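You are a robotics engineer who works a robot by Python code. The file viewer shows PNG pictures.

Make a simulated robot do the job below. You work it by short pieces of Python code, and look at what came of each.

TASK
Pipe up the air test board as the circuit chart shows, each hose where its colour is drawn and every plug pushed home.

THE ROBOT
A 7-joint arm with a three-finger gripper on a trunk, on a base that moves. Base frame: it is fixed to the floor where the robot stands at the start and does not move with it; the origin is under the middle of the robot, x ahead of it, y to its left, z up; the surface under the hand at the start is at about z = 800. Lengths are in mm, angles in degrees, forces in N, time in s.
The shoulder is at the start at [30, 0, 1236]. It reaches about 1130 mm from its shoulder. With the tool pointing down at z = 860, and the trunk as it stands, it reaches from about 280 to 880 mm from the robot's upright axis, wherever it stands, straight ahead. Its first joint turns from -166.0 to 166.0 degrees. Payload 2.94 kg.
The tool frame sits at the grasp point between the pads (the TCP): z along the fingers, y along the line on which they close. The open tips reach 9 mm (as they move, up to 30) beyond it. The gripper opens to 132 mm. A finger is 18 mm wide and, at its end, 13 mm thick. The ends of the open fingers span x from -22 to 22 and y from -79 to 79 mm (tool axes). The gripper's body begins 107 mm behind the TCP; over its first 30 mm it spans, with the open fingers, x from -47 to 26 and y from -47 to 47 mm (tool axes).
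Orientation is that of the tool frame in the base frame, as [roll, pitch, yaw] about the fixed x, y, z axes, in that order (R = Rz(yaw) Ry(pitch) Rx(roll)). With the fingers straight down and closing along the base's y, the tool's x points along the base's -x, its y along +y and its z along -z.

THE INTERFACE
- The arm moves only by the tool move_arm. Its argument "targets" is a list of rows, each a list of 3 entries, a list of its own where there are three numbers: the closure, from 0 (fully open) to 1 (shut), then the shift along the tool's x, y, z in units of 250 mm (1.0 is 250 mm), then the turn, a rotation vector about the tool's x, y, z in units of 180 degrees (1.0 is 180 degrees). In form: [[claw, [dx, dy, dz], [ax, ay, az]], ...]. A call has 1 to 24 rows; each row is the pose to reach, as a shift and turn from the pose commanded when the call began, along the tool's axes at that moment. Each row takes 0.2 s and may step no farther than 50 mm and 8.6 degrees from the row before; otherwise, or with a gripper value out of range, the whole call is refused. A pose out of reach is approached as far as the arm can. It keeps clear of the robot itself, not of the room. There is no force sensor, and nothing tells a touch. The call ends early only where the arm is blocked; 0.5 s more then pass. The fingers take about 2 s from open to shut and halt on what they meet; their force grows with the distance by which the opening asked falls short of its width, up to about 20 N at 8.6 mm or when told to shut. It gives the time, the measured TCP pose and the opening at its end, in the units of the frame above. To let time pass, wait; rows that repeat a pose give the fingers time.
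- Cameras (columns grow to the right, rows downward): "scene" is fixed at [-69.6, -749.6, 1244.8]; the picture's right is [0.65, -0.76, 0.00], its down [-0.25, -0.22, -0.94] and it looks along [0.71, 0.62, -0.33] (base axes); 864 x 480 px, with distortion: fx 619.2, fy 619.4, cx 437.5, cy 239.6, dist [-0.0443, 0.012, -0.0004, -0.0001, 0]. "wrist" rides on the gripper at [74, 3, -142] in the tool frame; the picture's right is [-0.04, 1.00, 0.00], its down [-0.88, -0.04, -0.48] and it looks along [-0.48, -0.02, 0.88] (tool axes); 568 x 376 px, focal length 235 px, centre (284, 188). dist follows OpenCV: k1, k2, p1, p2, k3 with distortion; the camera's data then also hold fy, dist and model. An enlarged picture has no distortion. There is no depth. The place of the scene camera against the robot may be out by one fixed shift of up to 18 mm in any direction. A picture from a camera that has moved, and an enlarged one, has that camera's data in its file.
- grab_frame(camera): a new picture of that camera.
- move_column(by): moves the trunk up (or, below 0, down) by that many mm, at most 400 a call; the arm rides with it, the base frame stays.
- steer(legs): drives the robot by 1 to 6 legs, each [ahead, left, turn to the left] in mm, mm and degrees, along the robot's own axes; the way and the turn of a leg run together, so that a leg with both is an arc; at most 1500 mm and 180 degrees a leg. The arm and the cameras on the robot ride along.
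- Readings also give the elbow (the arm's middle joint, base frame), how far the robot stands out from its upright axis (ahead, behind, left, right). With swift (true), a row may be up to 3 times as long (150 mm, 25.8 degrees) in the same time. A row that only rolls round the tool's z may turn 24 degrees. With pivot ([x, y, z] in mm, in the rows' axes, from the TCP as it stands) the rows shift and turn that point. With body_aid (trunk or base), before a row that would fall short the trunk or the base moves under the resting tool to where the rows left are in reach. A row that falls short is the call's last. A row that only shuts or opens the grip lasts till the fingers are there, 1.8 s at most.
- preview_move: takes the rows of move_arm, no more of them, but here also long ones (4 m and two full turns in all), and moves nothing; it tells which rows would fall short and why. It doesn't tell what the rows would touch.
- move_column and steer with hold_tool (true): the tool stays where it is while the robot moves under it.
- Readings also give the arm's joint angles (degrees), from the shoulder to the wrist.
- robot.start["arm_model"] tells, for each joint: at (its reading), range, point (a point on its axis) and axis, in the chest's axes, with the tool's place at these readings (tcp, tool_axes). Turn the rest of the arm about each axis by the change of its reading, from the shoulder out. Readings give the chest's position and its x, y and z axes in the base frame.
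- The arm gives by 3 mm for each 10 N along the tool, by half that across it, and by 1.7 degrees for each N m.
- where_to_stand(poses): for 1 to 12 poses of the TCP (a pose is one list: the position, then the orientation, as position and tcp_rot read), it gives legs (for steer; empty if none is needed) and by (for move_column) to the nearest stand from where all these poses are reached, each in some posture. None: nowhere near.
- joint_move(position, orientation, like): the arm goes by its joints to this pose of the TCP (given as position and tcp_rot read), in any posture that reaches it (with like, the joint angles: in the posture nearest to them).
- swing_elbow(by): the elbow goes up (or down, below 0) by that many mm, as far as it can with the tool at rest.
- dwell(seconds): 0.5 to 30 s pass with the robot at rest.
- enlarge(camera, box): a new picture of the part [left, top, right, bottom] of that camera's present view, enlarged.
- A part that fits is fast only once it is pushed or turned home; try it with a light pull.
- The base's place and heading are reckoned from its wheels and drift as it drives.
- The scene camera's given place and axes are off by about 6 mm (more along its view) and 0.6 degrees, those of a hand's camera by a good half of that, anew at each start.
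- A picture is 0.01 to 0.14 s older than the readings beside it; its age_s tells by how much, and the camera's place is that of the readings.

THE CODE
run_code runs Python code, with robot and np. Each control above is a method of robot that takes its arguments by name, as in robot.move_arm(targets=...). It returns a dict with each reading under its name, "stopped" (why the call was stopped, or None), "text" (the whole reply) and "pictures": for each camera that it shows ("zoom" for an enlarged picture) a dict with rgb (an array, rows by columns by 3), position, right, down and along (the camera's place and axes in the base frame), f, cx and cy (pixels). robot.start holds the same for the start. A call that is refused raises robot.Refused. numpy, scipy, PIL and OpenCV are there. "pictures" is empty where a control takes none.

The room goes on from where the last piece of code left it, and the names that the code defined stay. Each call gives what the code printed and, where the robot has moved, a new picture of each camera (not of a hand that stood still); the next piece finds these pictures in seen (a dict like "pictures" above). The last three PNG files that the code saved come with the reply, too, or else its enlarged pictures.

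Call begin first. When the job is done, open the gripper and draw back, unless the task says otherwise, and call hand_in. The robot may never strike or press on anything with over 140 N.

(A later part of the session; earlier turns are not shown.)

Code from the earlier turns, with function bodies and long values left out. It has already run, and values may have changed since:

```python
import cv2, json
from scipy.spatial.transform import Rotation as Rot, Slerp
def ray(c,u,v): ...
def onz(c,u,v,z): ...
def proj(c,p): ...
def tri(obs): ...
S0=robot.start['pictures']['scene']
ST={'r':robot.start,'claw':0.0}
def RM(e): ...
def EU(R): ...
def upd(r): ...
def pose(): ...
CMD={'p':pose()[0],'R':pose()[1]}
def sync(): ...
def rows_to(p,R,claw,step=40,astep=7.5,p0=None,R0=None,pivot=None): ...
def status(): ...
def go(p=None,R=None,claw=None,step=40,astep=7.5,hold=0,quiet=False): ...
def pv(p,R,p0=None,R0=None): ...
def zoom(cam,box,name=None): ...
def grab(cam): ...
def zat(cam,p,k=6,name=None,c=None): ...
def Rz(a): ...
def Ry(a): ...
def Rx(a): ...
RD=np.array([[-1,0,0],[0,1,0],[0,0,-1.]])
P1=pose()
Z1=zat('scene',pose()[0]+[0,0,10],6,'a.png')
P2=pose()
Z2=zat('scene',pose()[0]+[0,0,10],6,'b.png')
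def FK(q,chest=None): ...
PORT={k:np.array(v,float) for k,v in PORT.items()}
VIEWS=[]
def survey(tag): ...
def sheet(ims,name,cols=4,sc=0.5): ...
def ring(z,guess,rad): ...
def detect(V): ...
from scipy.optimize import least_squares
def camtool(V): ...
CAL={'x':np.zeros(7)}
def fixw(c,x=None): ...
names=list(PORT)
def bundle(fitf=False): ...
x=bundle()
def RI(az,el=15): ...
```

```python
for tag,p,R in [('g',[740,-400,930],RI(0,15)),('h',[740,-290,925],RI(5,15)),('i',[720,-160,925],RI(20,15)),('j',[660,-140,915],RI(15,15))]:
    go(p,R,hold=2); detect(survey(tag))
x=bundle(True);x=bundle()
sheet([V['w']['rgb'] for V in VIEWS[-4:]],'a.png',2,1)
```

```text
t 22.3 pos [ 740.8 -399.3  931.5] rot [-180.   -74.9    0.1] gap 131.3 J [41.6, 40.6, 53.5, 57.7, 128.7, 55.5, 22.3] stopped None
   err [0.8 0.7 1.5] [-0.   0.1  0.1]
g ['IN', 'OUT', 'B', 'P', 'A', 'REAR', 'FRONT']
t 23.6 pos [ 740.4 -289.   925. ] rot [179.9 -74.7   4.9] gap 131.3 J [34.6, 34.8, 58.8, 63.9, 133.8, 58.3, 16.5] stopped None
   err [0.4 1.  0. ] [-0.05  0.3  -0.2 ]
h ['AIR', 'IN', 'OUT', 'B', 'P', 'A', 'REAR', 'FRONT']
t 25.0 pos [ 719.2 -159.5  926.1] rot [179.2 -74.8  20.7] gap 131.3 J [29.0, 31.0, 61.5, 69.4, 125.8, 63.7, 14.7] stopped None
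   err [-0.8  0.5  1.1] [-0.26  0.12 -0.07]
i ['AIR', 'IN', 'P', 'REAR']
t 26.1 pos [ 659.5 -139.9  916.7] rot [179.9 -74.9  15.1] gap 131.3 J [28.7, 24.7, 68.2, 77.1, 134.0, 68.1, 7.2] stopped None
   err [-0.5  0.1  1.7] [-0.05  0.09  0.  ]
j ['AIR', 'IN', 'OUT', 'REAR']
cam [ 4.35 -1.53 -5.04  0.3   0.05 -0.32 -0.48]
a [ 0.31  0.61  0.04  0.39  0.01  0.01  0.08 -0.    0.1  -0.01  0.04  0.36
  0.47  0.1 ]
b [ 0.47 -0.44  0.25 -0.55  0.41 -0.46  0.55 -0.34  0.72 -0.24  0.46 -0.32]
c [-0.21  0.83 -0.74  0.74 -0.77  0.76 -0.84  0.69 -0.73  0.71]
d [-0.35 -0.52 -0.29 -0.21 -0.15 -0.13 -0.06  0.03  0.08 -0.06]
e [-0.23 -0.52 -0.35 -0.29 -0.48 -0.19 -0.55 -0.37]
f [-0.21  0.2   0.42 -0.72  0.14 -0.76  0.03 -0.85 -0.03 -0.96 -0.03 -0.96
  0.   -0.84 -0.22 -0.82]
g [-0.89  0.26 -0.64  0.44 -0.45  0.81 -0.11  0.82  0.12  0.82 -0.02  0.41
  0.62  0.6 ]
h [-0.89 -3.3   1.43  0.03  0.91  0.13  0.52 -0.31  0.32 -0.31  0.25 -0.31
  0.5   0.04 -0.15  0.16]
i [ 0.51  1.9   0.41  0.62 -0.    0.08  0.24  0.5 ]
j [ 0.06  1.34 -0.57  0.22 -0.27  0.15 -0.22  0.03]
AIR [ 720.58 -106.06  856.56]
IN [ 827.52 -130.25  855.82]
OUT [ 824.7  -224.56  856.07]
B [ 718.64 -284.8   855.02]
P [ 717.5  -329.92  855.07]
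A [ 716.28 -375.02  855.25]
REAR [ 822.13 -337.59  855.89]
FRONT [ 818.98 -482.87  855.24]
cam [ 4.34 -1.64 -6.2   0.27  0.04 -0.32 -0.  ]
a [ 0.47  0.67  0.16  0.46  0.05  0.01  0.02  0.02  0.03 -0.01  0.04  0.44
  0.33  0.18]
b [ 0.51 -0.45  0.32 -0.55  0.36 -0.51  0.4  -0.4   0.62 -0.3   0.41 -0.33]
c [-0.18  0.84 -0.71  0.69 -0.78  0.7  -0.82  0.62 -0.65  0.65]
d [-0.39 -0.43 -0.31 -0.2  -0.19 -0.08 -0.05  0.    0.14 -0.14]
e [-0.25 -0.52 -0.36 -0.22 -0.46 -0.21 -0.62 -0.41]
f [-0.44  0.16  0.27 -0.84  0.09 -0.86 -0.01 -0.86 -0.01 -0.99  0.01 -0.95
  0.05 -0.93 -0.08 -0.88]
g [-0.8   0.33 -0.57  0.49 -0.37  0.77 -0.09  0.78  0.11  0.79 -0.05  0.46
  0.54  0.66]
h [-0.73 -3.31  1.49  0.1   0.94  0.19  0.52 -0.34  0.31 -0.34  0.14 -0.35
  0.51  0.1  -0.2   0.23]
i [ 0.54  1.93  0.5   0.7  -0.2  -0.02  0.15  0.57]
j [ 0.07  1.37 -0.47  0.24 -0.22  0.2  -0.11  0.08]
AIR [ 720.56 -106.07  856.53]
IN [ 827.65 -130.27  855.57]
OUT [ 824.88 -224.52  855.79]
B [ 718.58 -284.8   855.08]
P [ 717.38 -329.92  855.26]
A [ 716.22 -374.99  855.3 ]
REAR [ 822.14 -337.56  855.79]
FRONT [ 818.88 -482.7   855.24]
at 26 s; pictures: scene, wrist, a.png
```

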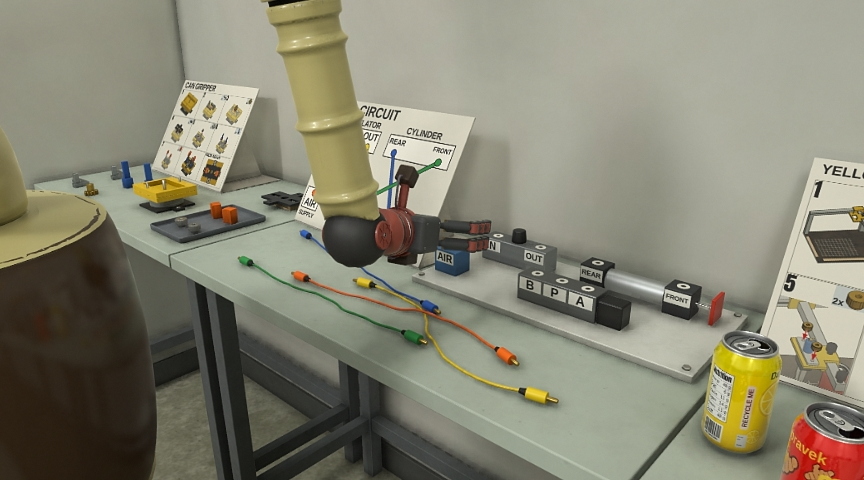

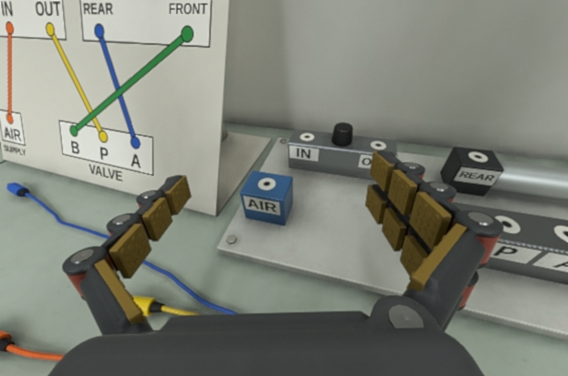

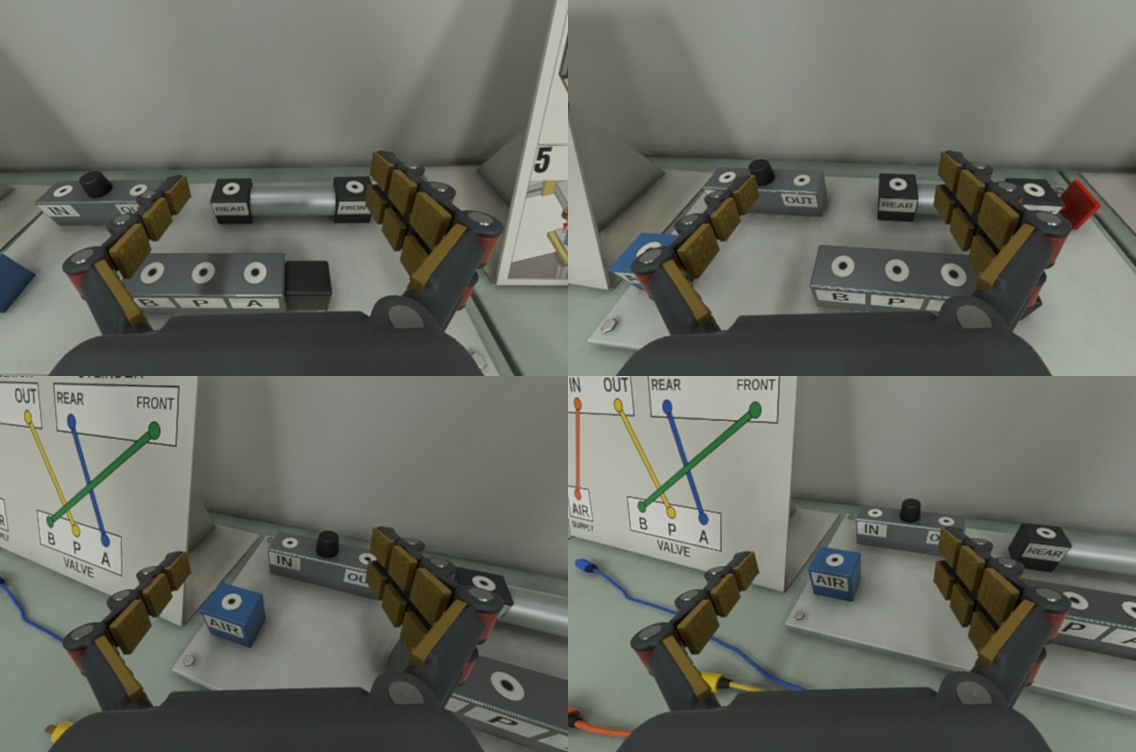

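```python
del VIEWS[7]['uv']['AIR']
def pert(c,d,piv):
    e=dict(c);Q=Rot.from_rotvec(np.radians(d[3:6])).as_matrix()
    e['position']=Q@(c['position']-piv)+piv+d[:3]
    for k in ['right','down','along']: e[k]=Q@c[k]
    return e
nv=len(VIEWS)
def res2(x):
    o=[]
    for i,V in enumerate(VIEWS):
        d=x[31+6*i:37+6*i]
        for k,(u,v,_) in V['uv'].items():
            c=pert(fixw(V['z'][k],x[:7]),d,V['pose'][0]);P=x[7+3*names.index(k):10+3*names.index(k)]
            o+=list((proj(c,P)-[u,v])*((P-c['position'])@c['along'])/c['f']/0.1)
    n=len(o)
    for i in range(nv): o+=list(x[31+6*i:34+6*i]/0.7)+list(x[34+6*i:37+6*i]/0.12)
    o+=list(x[:3]/3.5)+list(x[3:6]/0.35)+[x[6]/0.3]
    res2.n=n
    return np.array(o)
s=least_squares(res2,np.concatenate([x[:31],np.zeros(6*nv)]))
print(s.x[:7],np.std(s.fun[:res2.n])*.1);print(s.x[31:].reshape(-1,6))
for j,k in enumerate(names): PORT[k]=s.x[7+3*j:10+3*j].copy();print(k,PORT[k])
CAL['x']=s.x[:7].copy()
RAD=[]
for V in VIEWS:
    for k,(u,v,e) in V['uv'].items():
        c=fixw(V['z'][k]);RAD.append(max(e)*((PORT[k]-c['position'])@c['along'])/c['f'])
print('ring dia',np.median(RAD))
go([600,-330,1000],RI(40,55))
go([560,-280,1000],Rz(-90)@RD,hold=2)
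SZ={}
for k in names:
    z=zat('scene',PORT[k],6);SZ[k]=z
    print(k,proj(z,PORT[k]),ring(z,proj(z,PORT[k]),10*z['f']/np.linalg.norm(PORT[k]-z['position'])))
sheet([z['rgb'] for z in SZ.values()],'a.png',3,0.5)
```

```text
[ 3.69 -2.4  -5.52  0.12  0.16 -0.29 -0.14] 0.02340415718234961
[[ 0.17  0.3  -0.13 -0.02 -0.03 -0.01]
 [-0.22  0.25 -0.47 -0.02  0.01  0.11]
 [-0.18 -0.73  0.61  0.14 -0.03 -0.07]
 [-0.21  0.25  0.4   0.01 -0.05  0.1 ]
 [ 0.11  0.62 -0.1   0.05  0.01 -0.08]
 [ 0.85  0.37  0.72 -0.   -0.03  0.01]
 [-1.37 -0.18  0.64  0.06  0.04  0.05]
 [ 0.62 -0.45 -0.69 -0.03  0.02 -0.03]
 [ 0.48 -0.57 -0.87 -0.    0.07  0.01]
 [-0.25  0.13 -0.09  0.01 -0.05  0.05]]
AIR [ 723.08 -104.75  855.76]
IN [ 827.32 -130.47  855.84]
OUT [ 824.94 -224.4   855.84]
B [ 718.37 -284.65  855.82]
P [ 717.27 -329.6   855.72]
A [ 716.12 -374.6   855.74]
REAR [ 822.07 -337.31  855.86]
FRONT [ 818.29 -482.22  855.95]
ring dia 19.57451558713157
t 28.0 pos [ 600.2 -328.6 1001.3] rot [-179.9  -35.    40. ] gap 131.3 J [43.5, 27.3, 32.7, 79.5, 49.9, 48.3, 59.5] stopped None
   err [0.2 1.4 1.3] [0.06 0.05 0.06]
t 30.7 pos [ 561.1 -279.5 1000.2] rot [-180.     0.    90.1] gap 131.3 J [27.9, 21.4, 30.8, 85.4, 0.2, 42.1, 61.9] stopped None
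   err [1.1 0.5 0.2] [0.  0.  0.1]
AIR [431.04 241.18] ((415.2707214355469, 193.0460205078125), (21.666101455688477, 62.914939880371094), 90.19207000732422)
IN [431.89 241.72] ((414.1377868652344, 194.89695739746094), (18.940635681152344, 59.872772216796875), 91.56788635253906)
OUT [429.89 242.21] ((409.9142761230469, 192.2322540283203), (20.91452980041504, 63.264671325683594), 93.26982116699219)
B [430.22 241.86] ((409.87420654296875, 186.46385192871094), (26.55965232849121, 70.52751922607422), 93.6668930053711)
P [428.14 240.92] ((406.19024658203125, 183.41342163085938), (27.872533798217773, 73.38565063476562), 94.63652038574219)
A [428.64 236.23] ((404.8323974609375, 176.61517333984375), (28.97136688232422, 75.9840087890625), 95.69068145751953)
REAR [428.27 237.62] ((405.0722351074219, 183.74069213867188), (23.771034240722656, 68.94025421142578), 95.3184585571289)
FRONT [430.53 240.04] ((401.06854248046875, 180.19500732421875), (27.484310150146484, 78.38064575195312), 98.43626403808594)
at 31 s; pictures: scene, wrist, a.png
```

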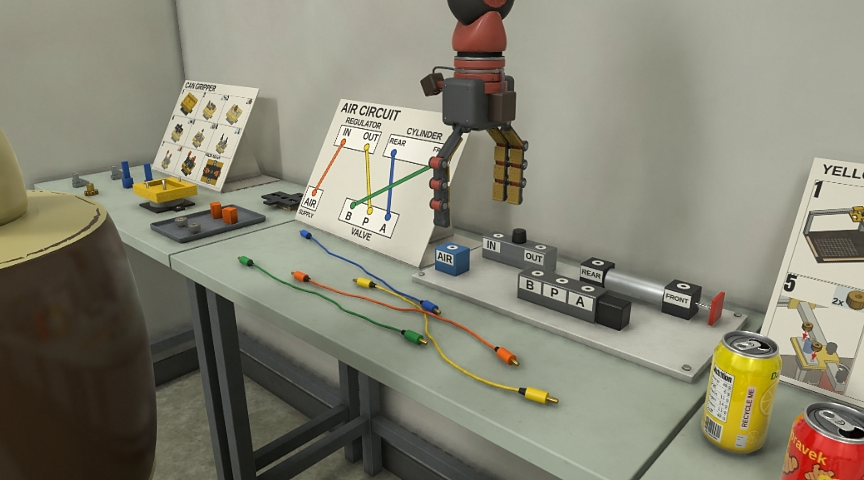

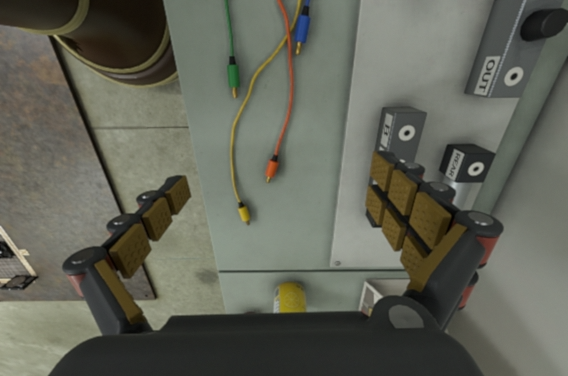

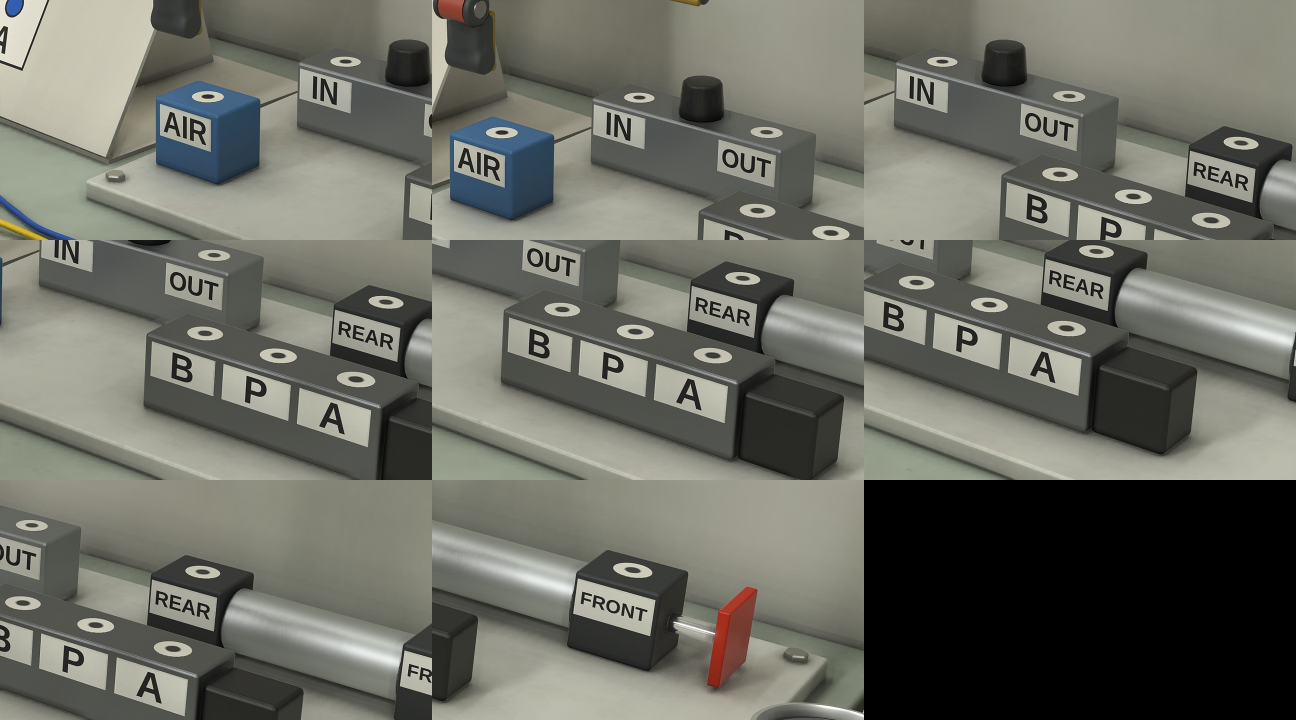

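```python
SUV={}
for k in names:
    z=SZ[k];e=ring(z,proj(z,PORT[k]),10*z['f']/np.linalg.norm(PORT[k]-z['position']));SUV[k]=np.array(e[0])+.5
def fixs(c,x=None):
    x=CAL['s'] if x is None else x
    e=pert(c,x,np.array(c['position'],float));e['f']=c['f']*(1+x[6]/100)
    if 'fy' in c: e['fy']=c['fy']*(1+x[6]/100)
    return e
def rs(x):
    return np.concatenate([(proj(fixs(SZ[k],x),PORT[k])-SUV[k])/0.3 for k in names]+[x[:3]/12,x[3:6]/0.6,[x[6]/0.3]])
s=least_squares(rs,np.zeros(7));print(s.x,s.fun*.3);CAL['s']=s.x.copy()
SC=fixs(S0)
PL={}
for n,uv in [('y1',(536,395)),('o1',(506,355)),('g1',(413,337)),('b1',(430,307)),('o2',(301,276)),('g2',(245,261)),('b2',(305,234)),('y2',(364,283))]:
    PL[n]=onz(SC,*uv,812);print(n,PL[n])
def zs(p,k=6,name=None): return fixs(zat('scene',p,k,name,c=SC))
def zw(p,k=6,name=None): return fixw(zat('wrist',p,k,name,c=fixw(grab('wrist'))))
za=zs(PL['o1'],6,'a.png')
go([560,-350,900],Rz(-90)@RD,hold=2)
zb=zw(PL['o1'],6,'b.png')
```

```text
[-7.6  -8.28 -7.45 -0.03  0.19 -0.2   0.  ] [-0.01 -0.28  0.05  0.06  0.07  0.18 -0.07  0.02 -0.02  0.12  0.09  0.13
 -0.14  0.01  0.03 -0.22 -0.19 -0.21 -0.19 -0.02  0.1  -0.1   0.  ]
y1 [ 483.06 -432.21  812.  ]
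o1 [ 537.87 -350.38  812.  ]
g1 [ 493.62 -220.8   812.  ]
b1 [ 582.73 -174.71  812.  ]
o2 [528.57  80.81 812.  ]
g2 [504.73 219.52 812.  ]
b2 [675.71 258.25 812.  ]
y2 [579.9 -26.5 812. ]
t 32.2 pos [ 559.7 -346.7  901.4] rot [-180.    -0.1   90.1] gap 131.3 J [33.4, 33.7, 32.1, 77.0, 0.2, 36.9, 56.3] stopped None
   err [-0.3  3.3  1.4] [0.1 0.  0.1]
at 32 s; pictures: scene, wrist, a.png, b.png
```

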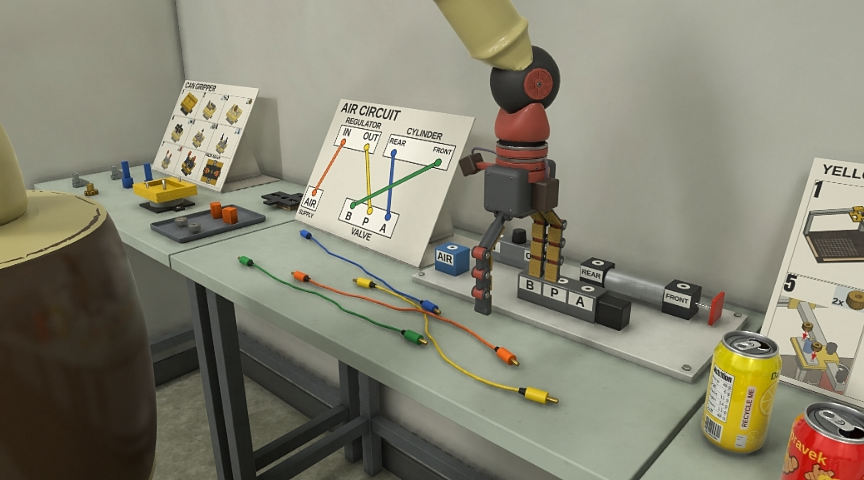

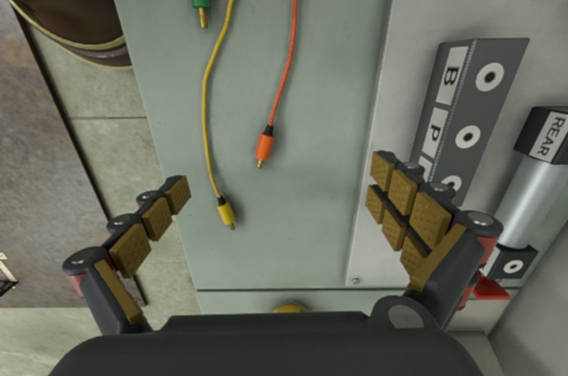

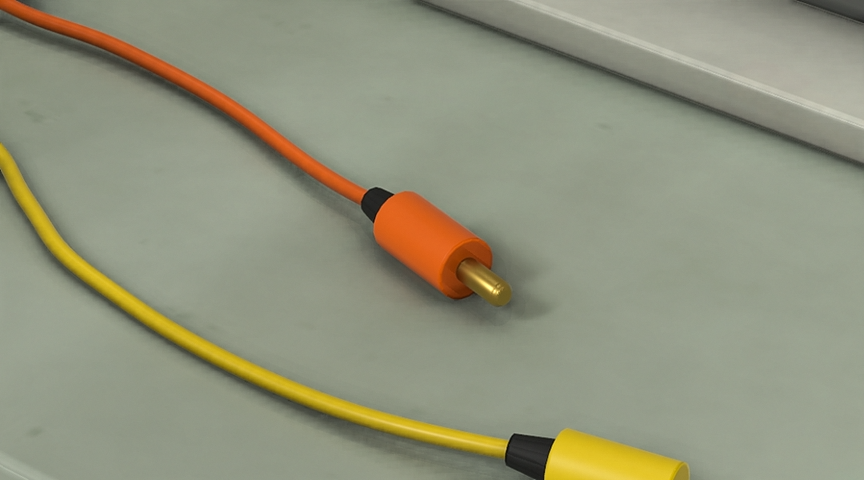

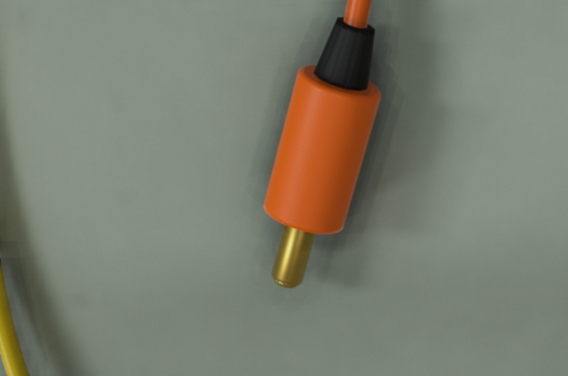

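```python
from scipy.ndimage import map_coordinates, gaussian_filter
from scipy.spatial import ConvexHull
def projN(c,P):
    Q=P-c['position'];z=Q@c['along'];return np.stack([c['cx']+c['f']*(Q@c['right'])/z,c['cy']+c['f']*(Q@c['down'])/z],-1)
DIM={'R':8.,'Lb':28.,'r':3.,'Lp':15.}
def basis(a):
    e1=np.cross(a,[0.3,0.5,0.81]);e1/=np.linalg.norm(e1);return e1,np.cross(a,e1)
# plug frame: origin F = centre of body's front face, a = pin direction
def prof(part,D):
    if part=='b': return [(-D['Lb'],D['R']-.8),(-D['Lb']+.8,D['R']),(-.8,D['R']),(0,D['R']-.8)]
    return [(0,D['r']),(D['Lp']-1.5,D['r']),(D['Lp']-.5,D['r']-.5),(D['Lp'],D['r']-1.3)]
TH=np.linspace(0,2*np.pi,72,endpoint=False)
def pts3(F,a,part,D):
    e1,e2=basis(a);C=np.cos(TH)[:,None]*e1+np.sin(TH)[:,None]*e2
    return np.concatenate([F+s*a+r*C for s,r in prof(part,D)])
def outline(c,F,a,part,D,sp=4):
    q=projN(c,pts3(F,a,part,D));h=ConvexHull(q).vertices;out=[];acc=0
    for i,j in zip(h,np.roll(h,-1)):
        d=q[j]-q[i];l=np.linalg.norm(d)
        if l<1e-6: continue
        n=np.array([d[1],-d[0]])/l
        while acc<l: out.append((i,j,acc/l,n[0],n[1]));acc+=sp
        acc-=l
    return np.array(out),q[h]
HUE={'o':(9,7,120),'y':(26,5,140),'g':(67,12,90),'b':(111,9,110)}
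def masks(rgb,col):
    hsv=cv2.cvtColor(cv2.GaussianBlur(rgb,(3,3),0),cv2.COLOR_RGB2HSV).astype(float);H,S,V=hsv[...,0],hsv[...,1],hsv[...,2]
    h,dh,s=HUE[col]
    b=(np.abs(H-h)<=dh)&(S>s)&(V>(105 if col=='y' else 40))
    p=(np.abs(H-23)<=8)&(S>85)&(V>35)
    return b.astype(float),p.astype(float)
def ang2a(a0,t):
    e1,e2=basis(a0);a=a0+np.radians(t[0])*e1+np.radians(t[1])*e2;return a/np.linalg.norm(a)
def fitplug(cams,F,a,col,fitdim=False,prior=None,rng=(25,14,8,5,3,3),name=None,verbose=True):
    D=dict(DIM);F=np.array(F,float);a=np.array(a,float)/np.linalg.norm(a)
    pre=[]
    for c in cams:
        lab=cv2.cvtColor(c['rgb'],cv2.COLOR_RGB2LAB).astype(float);lab[...,0]*=.5
        pre.append((gaussian_filter(lab,(.8,.8,0)),masks(c['rgb'],col)))
    for R_ in rng:
        obs=[]
        for ci,(c,(lab,mk)) in enumerate(zip(cams,pre)):
            for part,m in zip('bp',mk):
                O,hull=outline(c,F,a,part,D,4 if part=='b' else 2.5)
                q=projN(c,pts3(F,a,part,D));p=q[O[:,0].astype(int)]*(1-O[:,2:3])+q[O[:,1].astype(int)]*O[:,2:3];n=O[:,3:5]
                other=outline(c,F,a,'p' if part=='b' else 'b',D)[1].astype(np.float32)
                front=(c['position']-F)@a>0
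                keep=np.array([cv2.pointPolygonTest(other,(float(u),float(v)),True)<-3 for u,v in p])
                ts=np.arange(-R_,R_+.01,.5);X=p[:,None]+ts[None,:,None]*n[:,None]
                def smp(im,off): Y=X+off*n[:,None]-.5;return map_coordinates(im,[Y[...,1],Y[...,0]],order=1,mode='nearest')
                G=np.sqrt(sum((smp(lab[...,k],1)-smp(lab[...,k],-1))**2 for k in range(3)))
                W=(smp(m,-2.5)+smp(m,-4))/2*(1-.85*(smp(m,2.5)+smp(m,4))/2)
                Sc=G*W;j=Sc.argmax(1);ok=keep&(Sc.max(1)>5)&(j>0)&(j<len(ts)-1)
                if ok.sum(): obs.append((ci,part,O[ok],X[np.arange(len(j)),j][ok]))
        F0,a0,D0=F.copy(),a.copy(),dict(D)
        def un(x):
            d=dict(D0)
            if fitdim:
                for k,v in zip(['R','Lb','r','Lp'],x[5:]): d[k]=D0[k]+v
            return F0+x[:3],ang2a(a0,x[3:5]),d
        def rf(x):
            f,aa,d=un(x);o=[]
            for ci,part,O,Y in obs:
                q=projN(cams[ci],pts3(f,aa,part,d));p=q[O[:,0].astype(int)]*(1-O[:,2:3])+q[O[:,1].astype(int)]*O[:,2:3]
                o.append(((p-Y)*O[:,3:5]).sum(1))
            o=np.concatenate(o);s=max(R_/4,.7);o=s*np.sign(o)*np.sqrt(np.log1p((o/s)**2))
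            return np.concatenate([o,x*0.05]+([prior(f,aa)] if prior else []))
        s=least_squares(rf,np.zeros(9 if fitdim else 5));F,a,D=un(s.x)
    n=sum(len(o[2]) for o in obs)
    if verbose: print('plug F',F,'a',np.round(a,3).tolist(),'tip',F+a*D['Lp'],'rms %.2f'%np.std(s.fun[:n]),[(o[0],o[1],len(o[2])) for o in obs],D if fitdim else '')
    if name:
        ims=[]
        for ci,c in enumerate(cams):
            im=c['rgb'].copy()
            for part in 'bp': cv2.polylines(im,[((outline(c,F,a,part,D)[1]-.5)*16).astype(np.int32)],True,(255,255,255),1,cv2.LINE_AA,4)
            for o in obs:
                if o[0]==ci:
                    for u,v in o[3]: cv2.circle(im,(int(u),int(v)),1,(255,0,255),-1)
            ims.append(im)
        sheet(ims,name,2,1)
    return F,a,D
F_,e=tri([(za,467,268),(zb,305,215)]);T_,e2=tri([(za,501,294),(zb,286,280)]);B_,e3=tri([(za,397,217),(zb,340,85)])
print(F_,T_,B_,e,e2,e3)
F,a,D=fitplug([za,zb],F_,T_-B_,'o',True,name='a.png')
```

```text
[ 540.87 -357.95  805.92] [ 536.25 -370.37  806.18] [ 548.65 -333.72  806.67] [array([-2.29,  0.31]), array([1.83, 1.88])] [array([-1.6 ,  0.22]), array([1.21, 1.17])] [array([-0.33, -0.05]), array([0.18, 0.02])]
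plug F [ 540.28 -357.89  806.51] a [-0.323, -0.946, 0.0] tip [ 535.9  -370.7   806.52] rms 0.36 [(0, 'b', 65), (0, 'p', 20), (1, 'b', 81), (1, 'p', 54)] {'R': np.float64(7.403845873847531), 'Lb': np.float64(25.048243443390042), 'r': np.float64(2.8718946782038803), 'Lp': np.float64(13.537490263608472)}
at 32 s; pictures: a.png
```

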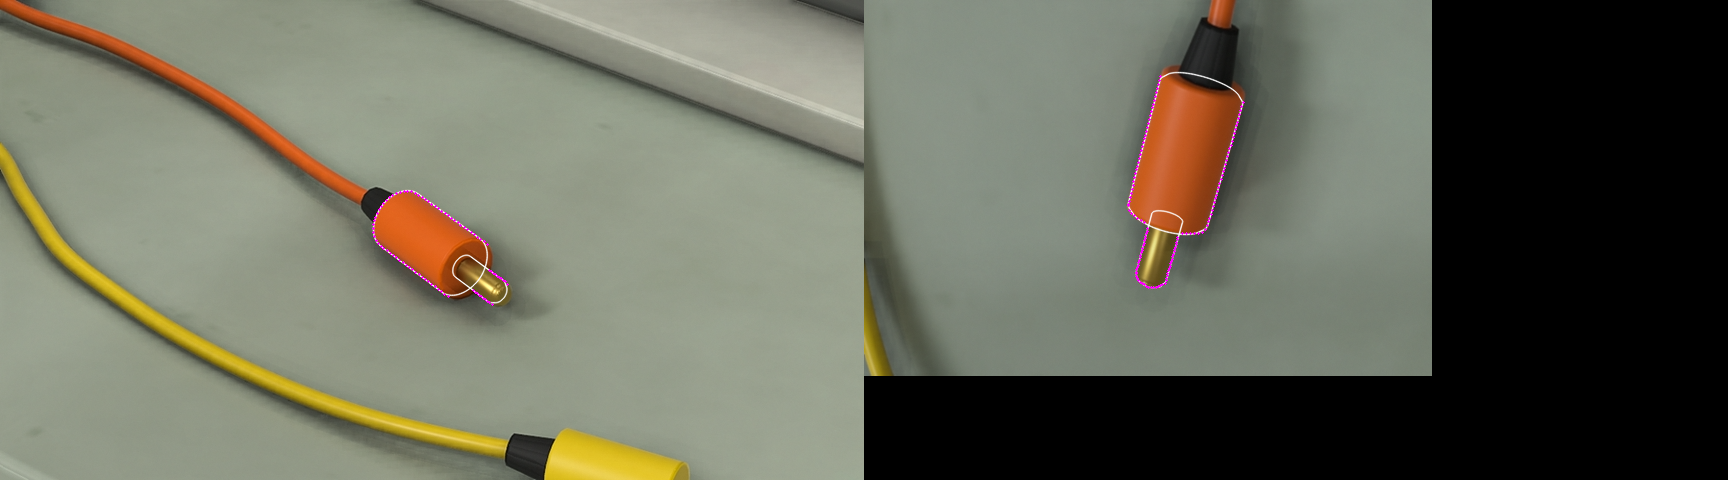

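```python
def pad_overlay(c,P,gap,L,name=None,im=None):
    p,R=P;im=c['rgb'].copy() if im is None else im
    for y,x0,x1 in [(-gap/2,-9,9),(gap/2,-22,-4),(gap/2,4,22)]:
        Q=np.array([[x0,y,L],[x1,y,L],[x1,y,L-25],[x0,y,L-25]])@R.T+p
        cv2.polylines(im,[((projN(c,Q)-.5)*16).astype(np.int32)],True,(255,255,255),1,cv2.LINE_AA,4)
    return im
c1,c2=fixs(Z1),fixs(Z2)
def toolpt(c,P,u,v,axis,val):
    o,d=ray(c,u,v);o=P[1].T@(o-P[0]);d=P[1].T@d;return o+d*(val-o[axis])/d[axis]
print(toolpt(c2,P2,313,343,1,9.8),toolpt(c2,P2,532,337,1,9.8),toolpt(c2,P2,311,219,1,9.8),toolpt(c2,P2,428,397,1,-17))
print(toolpt(c1,P1,374,403,0,22),toolpt(c1,P1,335,407,0,22),toolpt(c1,P1,478,375,0,9),toolpt(c1,P1,512,378,0,9))
sheet([pad_overlay(c1,P1,19.6,28),pad_overlay(c2,P2,19.6,28)],'a.png',2,1)
DIM.update(R=7.5,Lb=26,r=3,Lp=14)
F,a,D=fitplug([zb],F,a,'o',True,prior=lambda f,aa:np.array([f[2]-806.8,aa[2]*100])*10,name='b.png')
```

```text
[21.32  9.8  28.17] [-22.46   9.8   28.33] [20.8   9.8   1.96] [ -1.1  -17.    29.85]
[22.    9.1  28.43] [22.   16.57 29.04] [  9.   -11.25  28.24] [  9.   -17.89  29.06]
plug F [ 540.31 -357.76  806.8 ] a [-0.323, -0.946, 0.0] tip [ 535.94 -370.57  806.8 ] rms 0.33 [(0, 'b', 85), (0, 'p', 54)] {'R': np.float64(7.429761293612511), 'Lb': np.float64(23.195343773540547), 'r': np.float64(2.835365625500342), 'Lp': np.float64(13.53807568598377)}
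at 32 s; pictures: a.png, b.png
```

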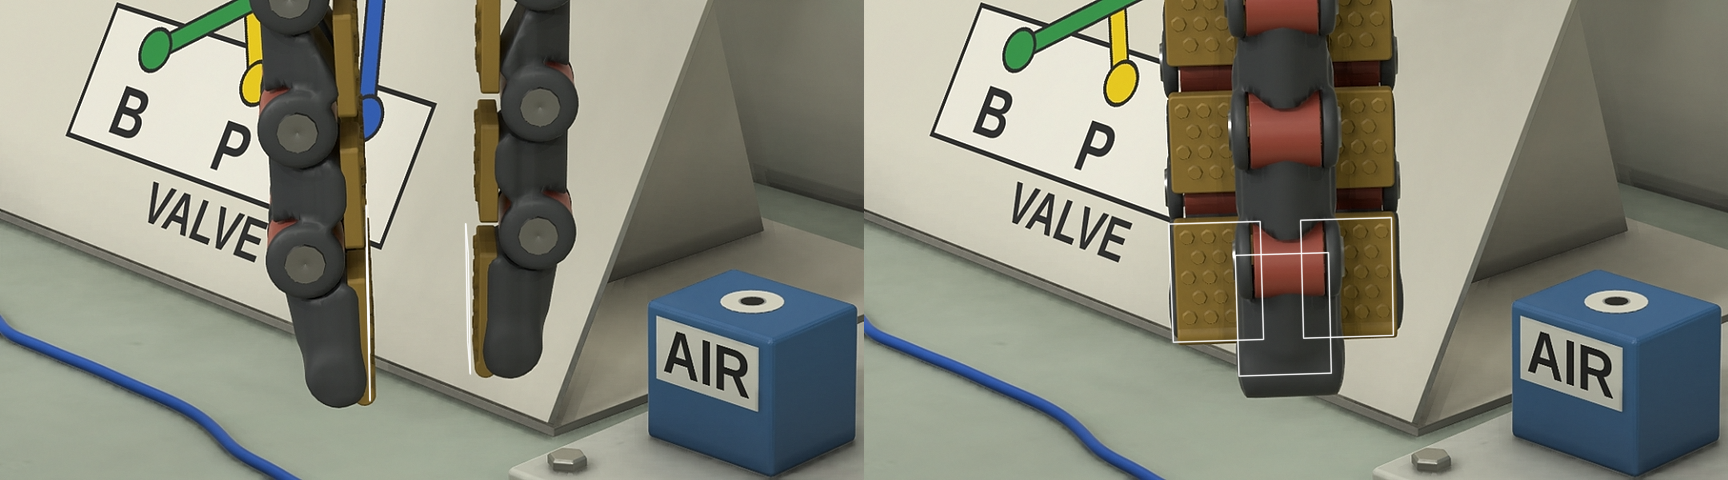

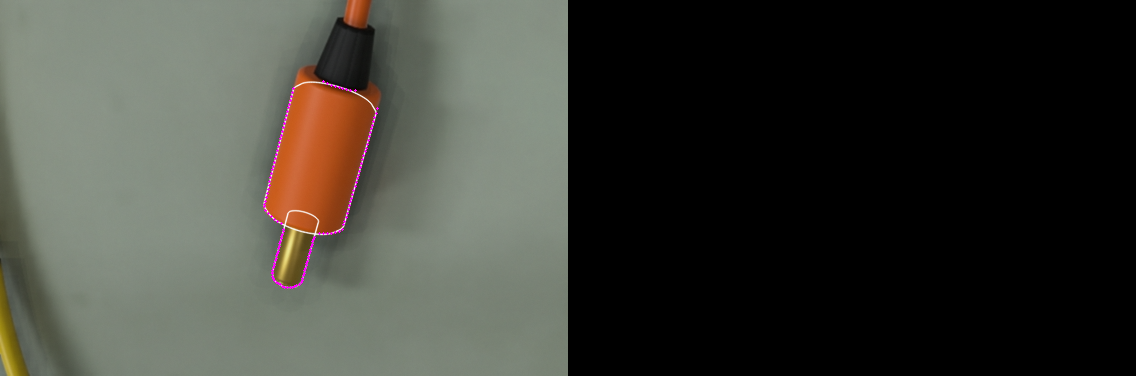

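```python
CMD['p']=CMD['p']+[-0.1,1.15,0.9]
import inspect
_prof=prof
def prof(part,D):
    if part=='k': return [(-D['Lb']-10,3.0),(-D['Lb'],4.9)]
    return _prof(part,D)
def fitplug(cams,F,a,col,fitdim=False,prior=None,rng=(25,14,8,5,3,3),name=None,verbose=True,parts='bp'):
    D=dict(DIM);F=np.array(F,float);a=np.array(a,float)/np.linalg.norm(a)
    pre=[]
    for c in cams:
        lab=cv2.cvtColor(c['rgb'],cv2.COLOR_RGB2LAB).astype(float);lab[...,0]*=.5
        pre.append((gaussian_filter(lab,(.8,.8,0)),masks(c['rgb'],col)))
    for R_ in rng:
        obs=[]
        for ci,(c,(lab,mk)) in enumerate(zip(cams,pre)):
            for part,m in zip(parts,mk):
                O,hull=outline(c,F,a,part,D,4 if part=='b' else 2.5)
                q=projN(c,pts3(F,a,part,D));p=q[O[:,0].astype(int)]*(1-O[:,2:3])+q[O[:,1].astype(int)]*O[:,2:3];n=O[:,3:5]
                keep=np.ones(len(p),bool)
                for op in (['p','k'] if part=='b' else ['b']):
                    other=outline(c,F,a,op,D)[1].astype(np.float32)
                    keep&=np.array([cv2.pointPolygonTest(other,(float(u),float(v)),True)<-3 for u,v in p])
                ts=np.arange(-R_,R_+.01,.5);X=p[:,None]+ts[None,:,None]*n[:,None]
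                def smp(im,off): Y=X+off*n[:,None]-.5;return map_coordinates(im,[Y[...,1],Y[...,0]],order=1,mode='nearest')
                G=np.sqrt(sum((smp(lab[...,k],1)-smp(lab[...,k],-1))**2 for k in range(3)))
                W=(smp(m,-2.5)+smp(m,-4))/2*(1-.85*(smp(m,2.5)+smp(m,4))/2)
                Sc=G*W;j=Sc.argmax(1);ok=keep&(Sc.max(1)>5)&(j>0)&(j<len(ts)-1)
                if ok.sum(): obs.append((ci,part,O[ok],X[np.arange(len(j)),j][ok]))
        F0,a0,D0=F.copy(),a.copy(),dict(D)
        def un(x):
            d=dict(D0)
            if fitdim:
                for k,v in zip(['R','Lb','r','Lp'],x[5:]): d[k]=D0[k]+v
            return F0+x[:3],ang2a(a0,x[3:5]),d
        def rf(x):
            f,aa,d=un(x);o=[]
            for ci,part,O,Y in obs:
                q=projN(cams[ci],pts3(f,aa,part,d));p=q[O[:,0].astype(int)]*(1-O[:,2:3])+q[O[:,1].astype(int)]*O[:,2:3]
                o.append(((p-Y)*O[:,3:5]).sum(1))
            o=np.concatenate(o);s=max(R_/4,.7);o=s*np.sign(o)*np.sqrt(np.log1p((o/s)**2))
            return np.concatenate([o,x*0.05]+([prior(f,aa)] if prior else []))
        s=least_squares(rf,np.zeros(9 if fitdim else 5));F,a,D=un(s.x)
    n=sum(len(o[2]) for o in obs)
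    if verbose: print('plug F',F,'a',np.round(a,3).tolist(),'tip',F+a*D['Lp'],'rms %.2f'%np.std(s.fun[:n]),[(o[0],o[1],len(o[2])) for o in obs],D if fitdim else '')
    if name:
        ims=[]
        for ci,c in enumerate(cams):
            im=c['rgb'].copy()
            for part in 'bp': cv2.polylines(im,[((outline(c,F,a,part,D)[1]-.5)*16).astype(np.int32)],True,(255,255,255),1,cv2.LINE_AA,4)
            for o in obs:
                if o[0]==ci:
                    for u,v in o[3]: cv2.circle(im,(int(u),int(v)),1,(255,0,255),-1)
            ims.append(im)
        sheet(ims,name,2,1)
    return F,a,D
ZT=799.3;LT=29.2
flat=lambda f,aa:np.array([f[2]-ZT-7.5,aa[2]*100])*10
F,a,D=fitplug([zb],F,a,'o',True,prior=flat)
def grasp_pose(F,a,th=9,sf=18.5,cl=1.0):
    a=np.array([a[0],a[1],0.]);a/=np.linalg.norm(a);t=np.radians(th);dn=np.array([0,0,-1.])
    z=dn*np.cos(t)+a*np.sin(t);x=-(a*np.cos(t)-dn*np.sin(t));R=np.array([x,np.cross(z,x),z]).T
    tipc=np.array(F,float)-a*sf;tipc[2]=ZT+cl+22.3*np.sin(t)
    return tipc-z*LT,R
def cl(g): return 1-g/131.3
gp,gR=grasp_pose(F,a)
go(gp+[0,0,30],gR,claw=cl(36),hold=3)
zb2=zw(F,6)
F,a,D=fitplug([zb2],F,a,'o',True,prior=flat,name='a.png')
zs(F+[0,0,15],5,'b.png')
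```

```text
plug F [ 540.32 -357.75  806.8 ] a [-0.323, -0.946, 0.0] tip [ 535.94 -370.59  806.8 ] rms 0.28 [(0, 'b', 91), (0, 'p', 54)] {'R': np.float64(7.413011314629342), 'Lb': np.float64(26.384759110116125), 'r': np.float64(2.83842252695443), 'Lp': np.float64(13.566446582663422)}
t 33.9 pos [ 548.1 -336.2  862.5] rot [179.9   9.   71.2] gap 35.7 J [29.3, 33.8, 36.4, 77.8, -17.0, 31.1, 94.2] stopped None
   err [ 0.32 -0.28 -0.13] [-0.03 -0.09  0.07]
plug F [ 539.69 -358.53  806.8 ] a [-0.322, -0.947, 0.0] tip [ 535.38 -371.2   806.8 ] rms 0.26 [(0, 'b', 103), (0, 'p', 48)] {'R': np.float64(7.435839988064516), 'Lb': np.float64(26.712578860679898), 'r': np.float64(2.8272879552224524), 'Lp': np.float64(13.38389682132729)}
at 34 s; pictures: scene, wrist, a.png, b.png
```

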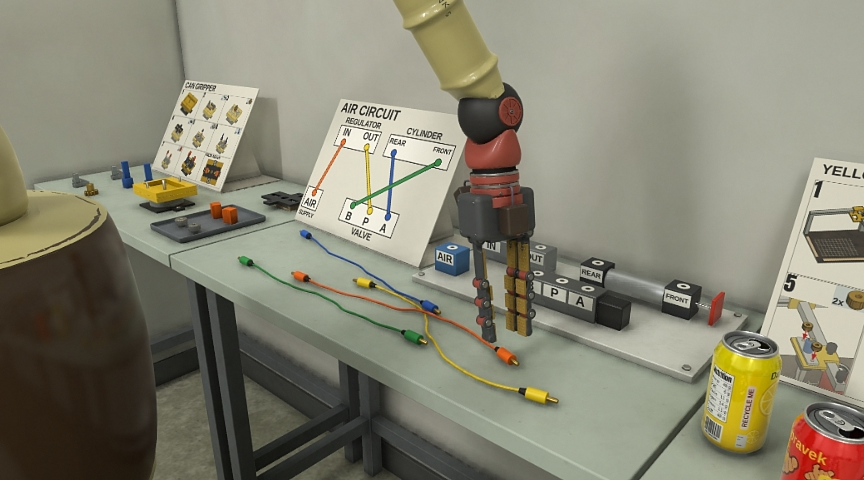

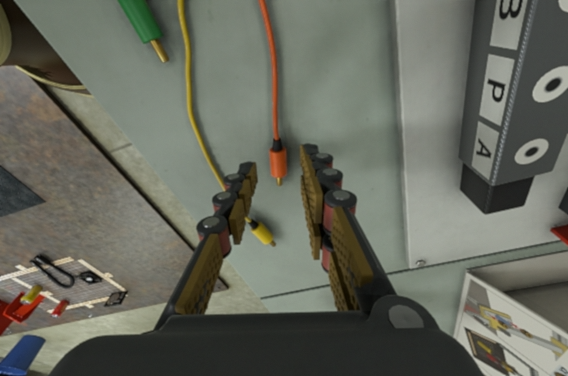

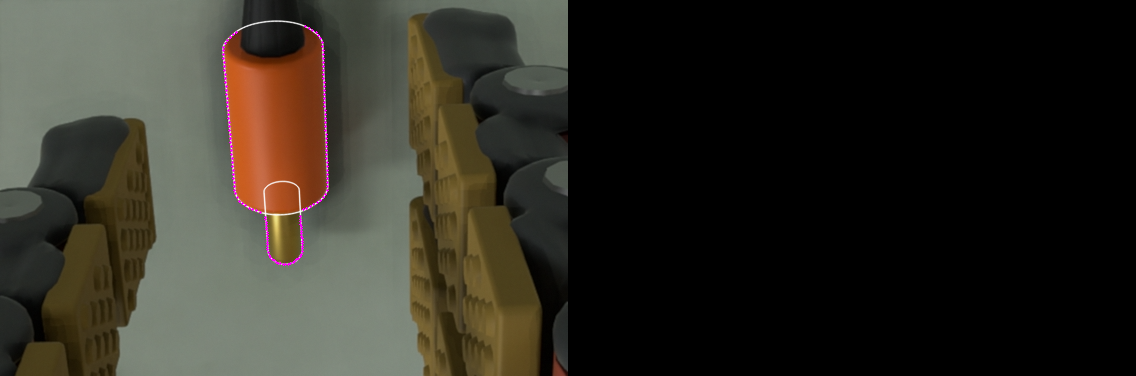

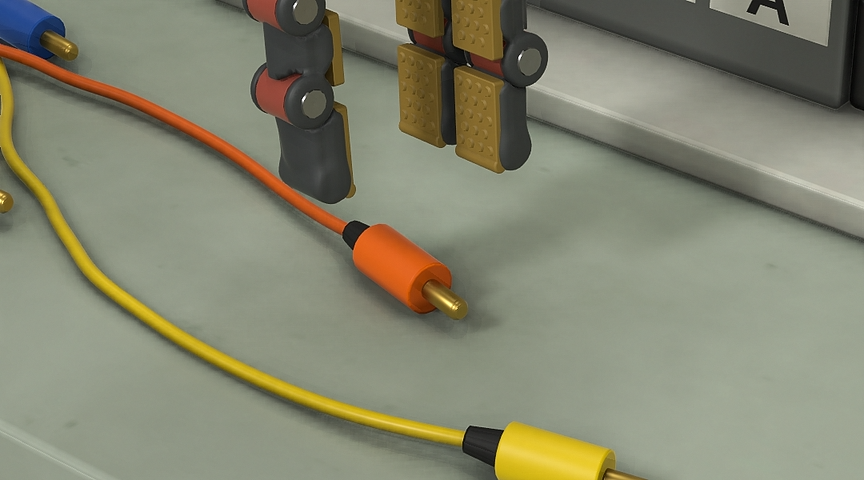

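```python
DIM.update(R=7.43,Lb=26.5,r=2.83,Lp=13.5)
F=np.array([540,-358.1,806.8])
gp,gR=grasp_pose(F,a)
go(gp,gR,step=8,hold=2)
z1=zs(F+[0,0,5],6)
go(claw=cl(20),hold=1)
go(claw=1.0,hold=3)
z2=zs(F+[0,0,5],6);z3=zw(F,6)
sheet([z1['rgb'],z2['rgb']],'a.png',2,1)
F,a,D=fitplug([z3],F,a,'o',name='b.png')
```

```text
t 35.1 pos [ 547.4 -337.2  832.3] rot [180.    9.   71.2] gap 35.7 J [29.4, 36.7, 37.3, 76.0, -18.1, 29.2, 95.3] stopped None
   err [-0.03 -0.94 -0.33] [-0.   -0.   -0.02]
t 36.1 pos [ 547.6 -337.3  832.5] rot [180.    9.   71.2] gap 19.5 J [29.4, 36.7, 37.3, 76.0, -18.0, 29.3, 95.2] stopped None
   err [ 0.17 -1.04 -0.13] [-0.   -0.   -0.02]
t 37.7 pos [ 547.3 -336.7  832.5] rot [-179.9    8.9   71. ] gap 14.7 J [29.3, 36.7, 37.3, 76.0, -17.9, 29.4, 95.1] stopped None
   err [-0.13 -0.44 -0.13] [ 0.13  0.06 -0.24]
plug F [ 538.83 -360.84  805.81] a [-0.324, -0.946, -0.004] tip [ 534.45 -373.62  805.76] rms 0.55 [(0, 'b', 105), (0, 'p', 48)]
at 38 s; pictures: scene, wrist, a.png, b.png
```

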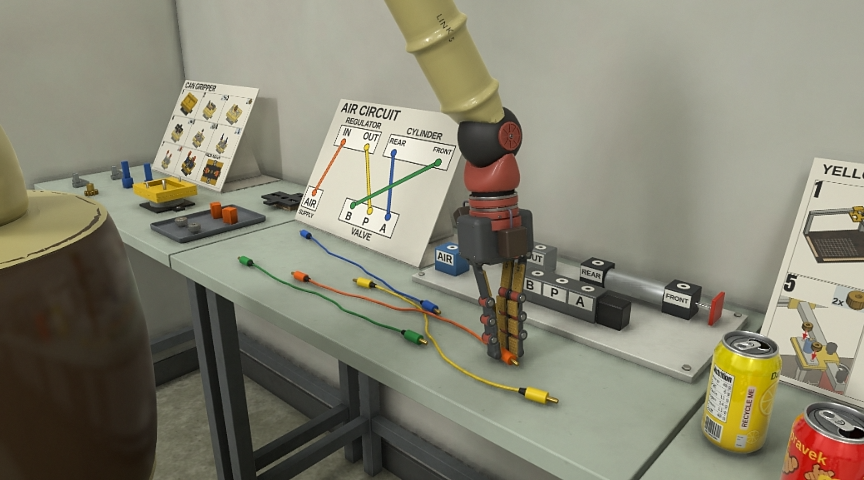

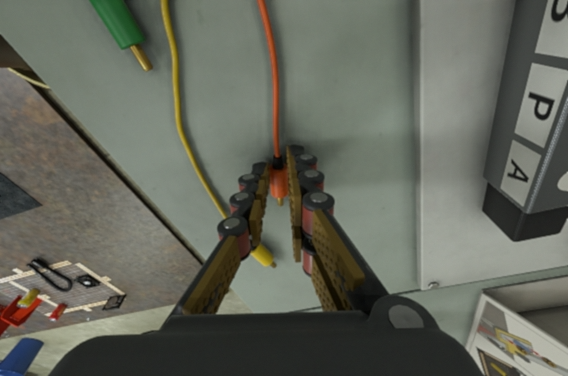

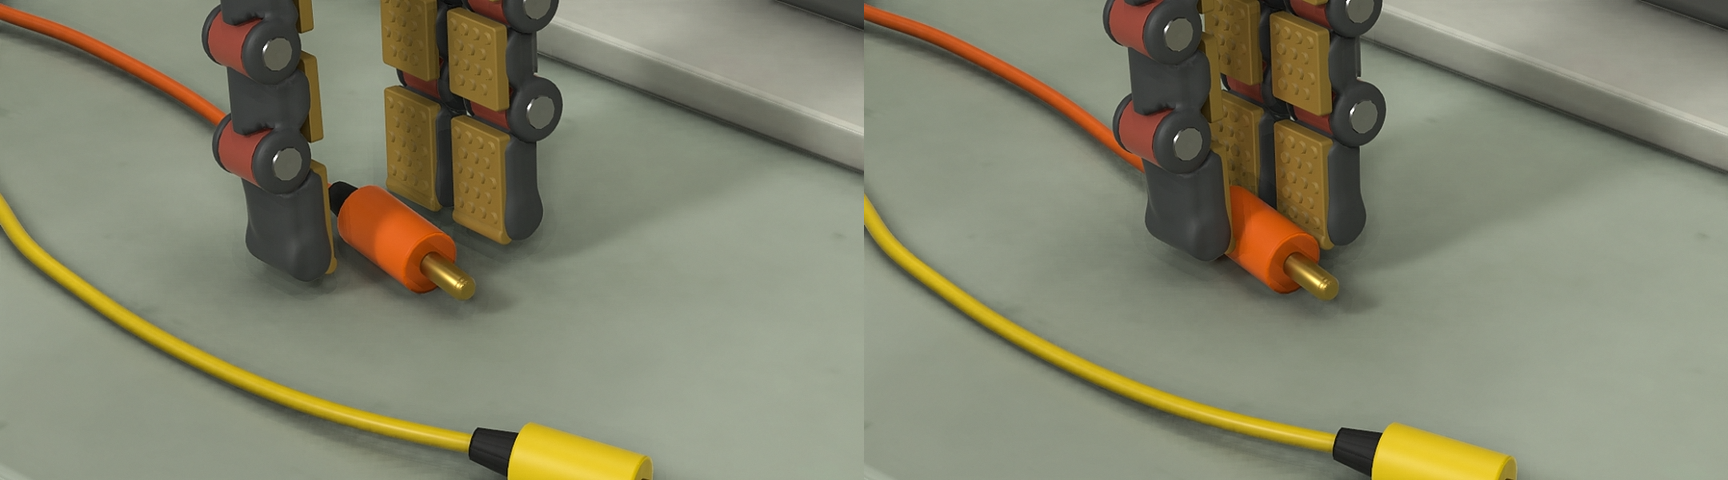

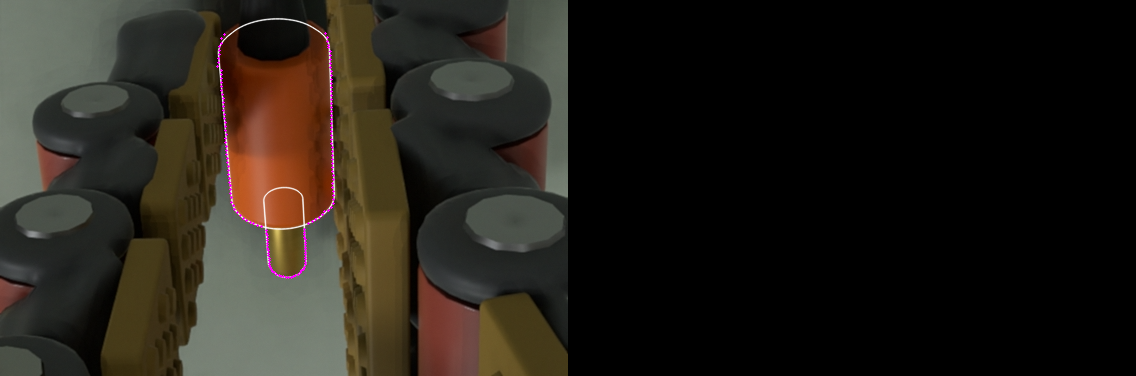

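```python
def intool(c_raw_pose,F,a):
    p,R=c_raw_pose;return R.T@(F-p),R.T@a
print(intool((CMD['p'],CMD['R']),F,a))
go(CMD['p']+[0,0,40],step=15)
go([560,-300,930],step=25)
za=zs(CMD['p']+[0,50,-50],3,'a.png')
go([600,-230,950],RI(40,50),step=25,astep=5)
```

```text
(array([-21.53,  -0.23,  30.56]), array([-0.99, -0.  ,  0.16]))
t 38.7 pos [ 546.6 -337.9  872.5] rot [180.    8.8  71. ] gap 14.7 J [29.4, 32.8, 36.3, 78.3, -16.5, 31.9, 93.5] stopped None
   err [-0.83 -1.64 -0.13] [ 0.19 -0.06 -0.22]
t 39.7 pos [ 558.6 -298.6  929.6] rot [180.    8.8  71.3] gap 14.7 J [25.7, 26.8, 35.2, 81.7, -15.3, 35.9, 95.5] stopped None
   err [-1.4  1.4 -0.4] [ 0.19 -0.06  0.08]
t 42.5 pos [ 599.4 -229.8  951.4] rot [179.9 -40.   40.3] gap 14.7 J [38.0, 21.1, 46.7, 81.3, 66.3, 43.4, 46.4] stopped None
   err [-0.6  0.2  1.4] [-0.06 -0.05  0.24]
at 43 s; pictures: scene, wrist, a.png
```

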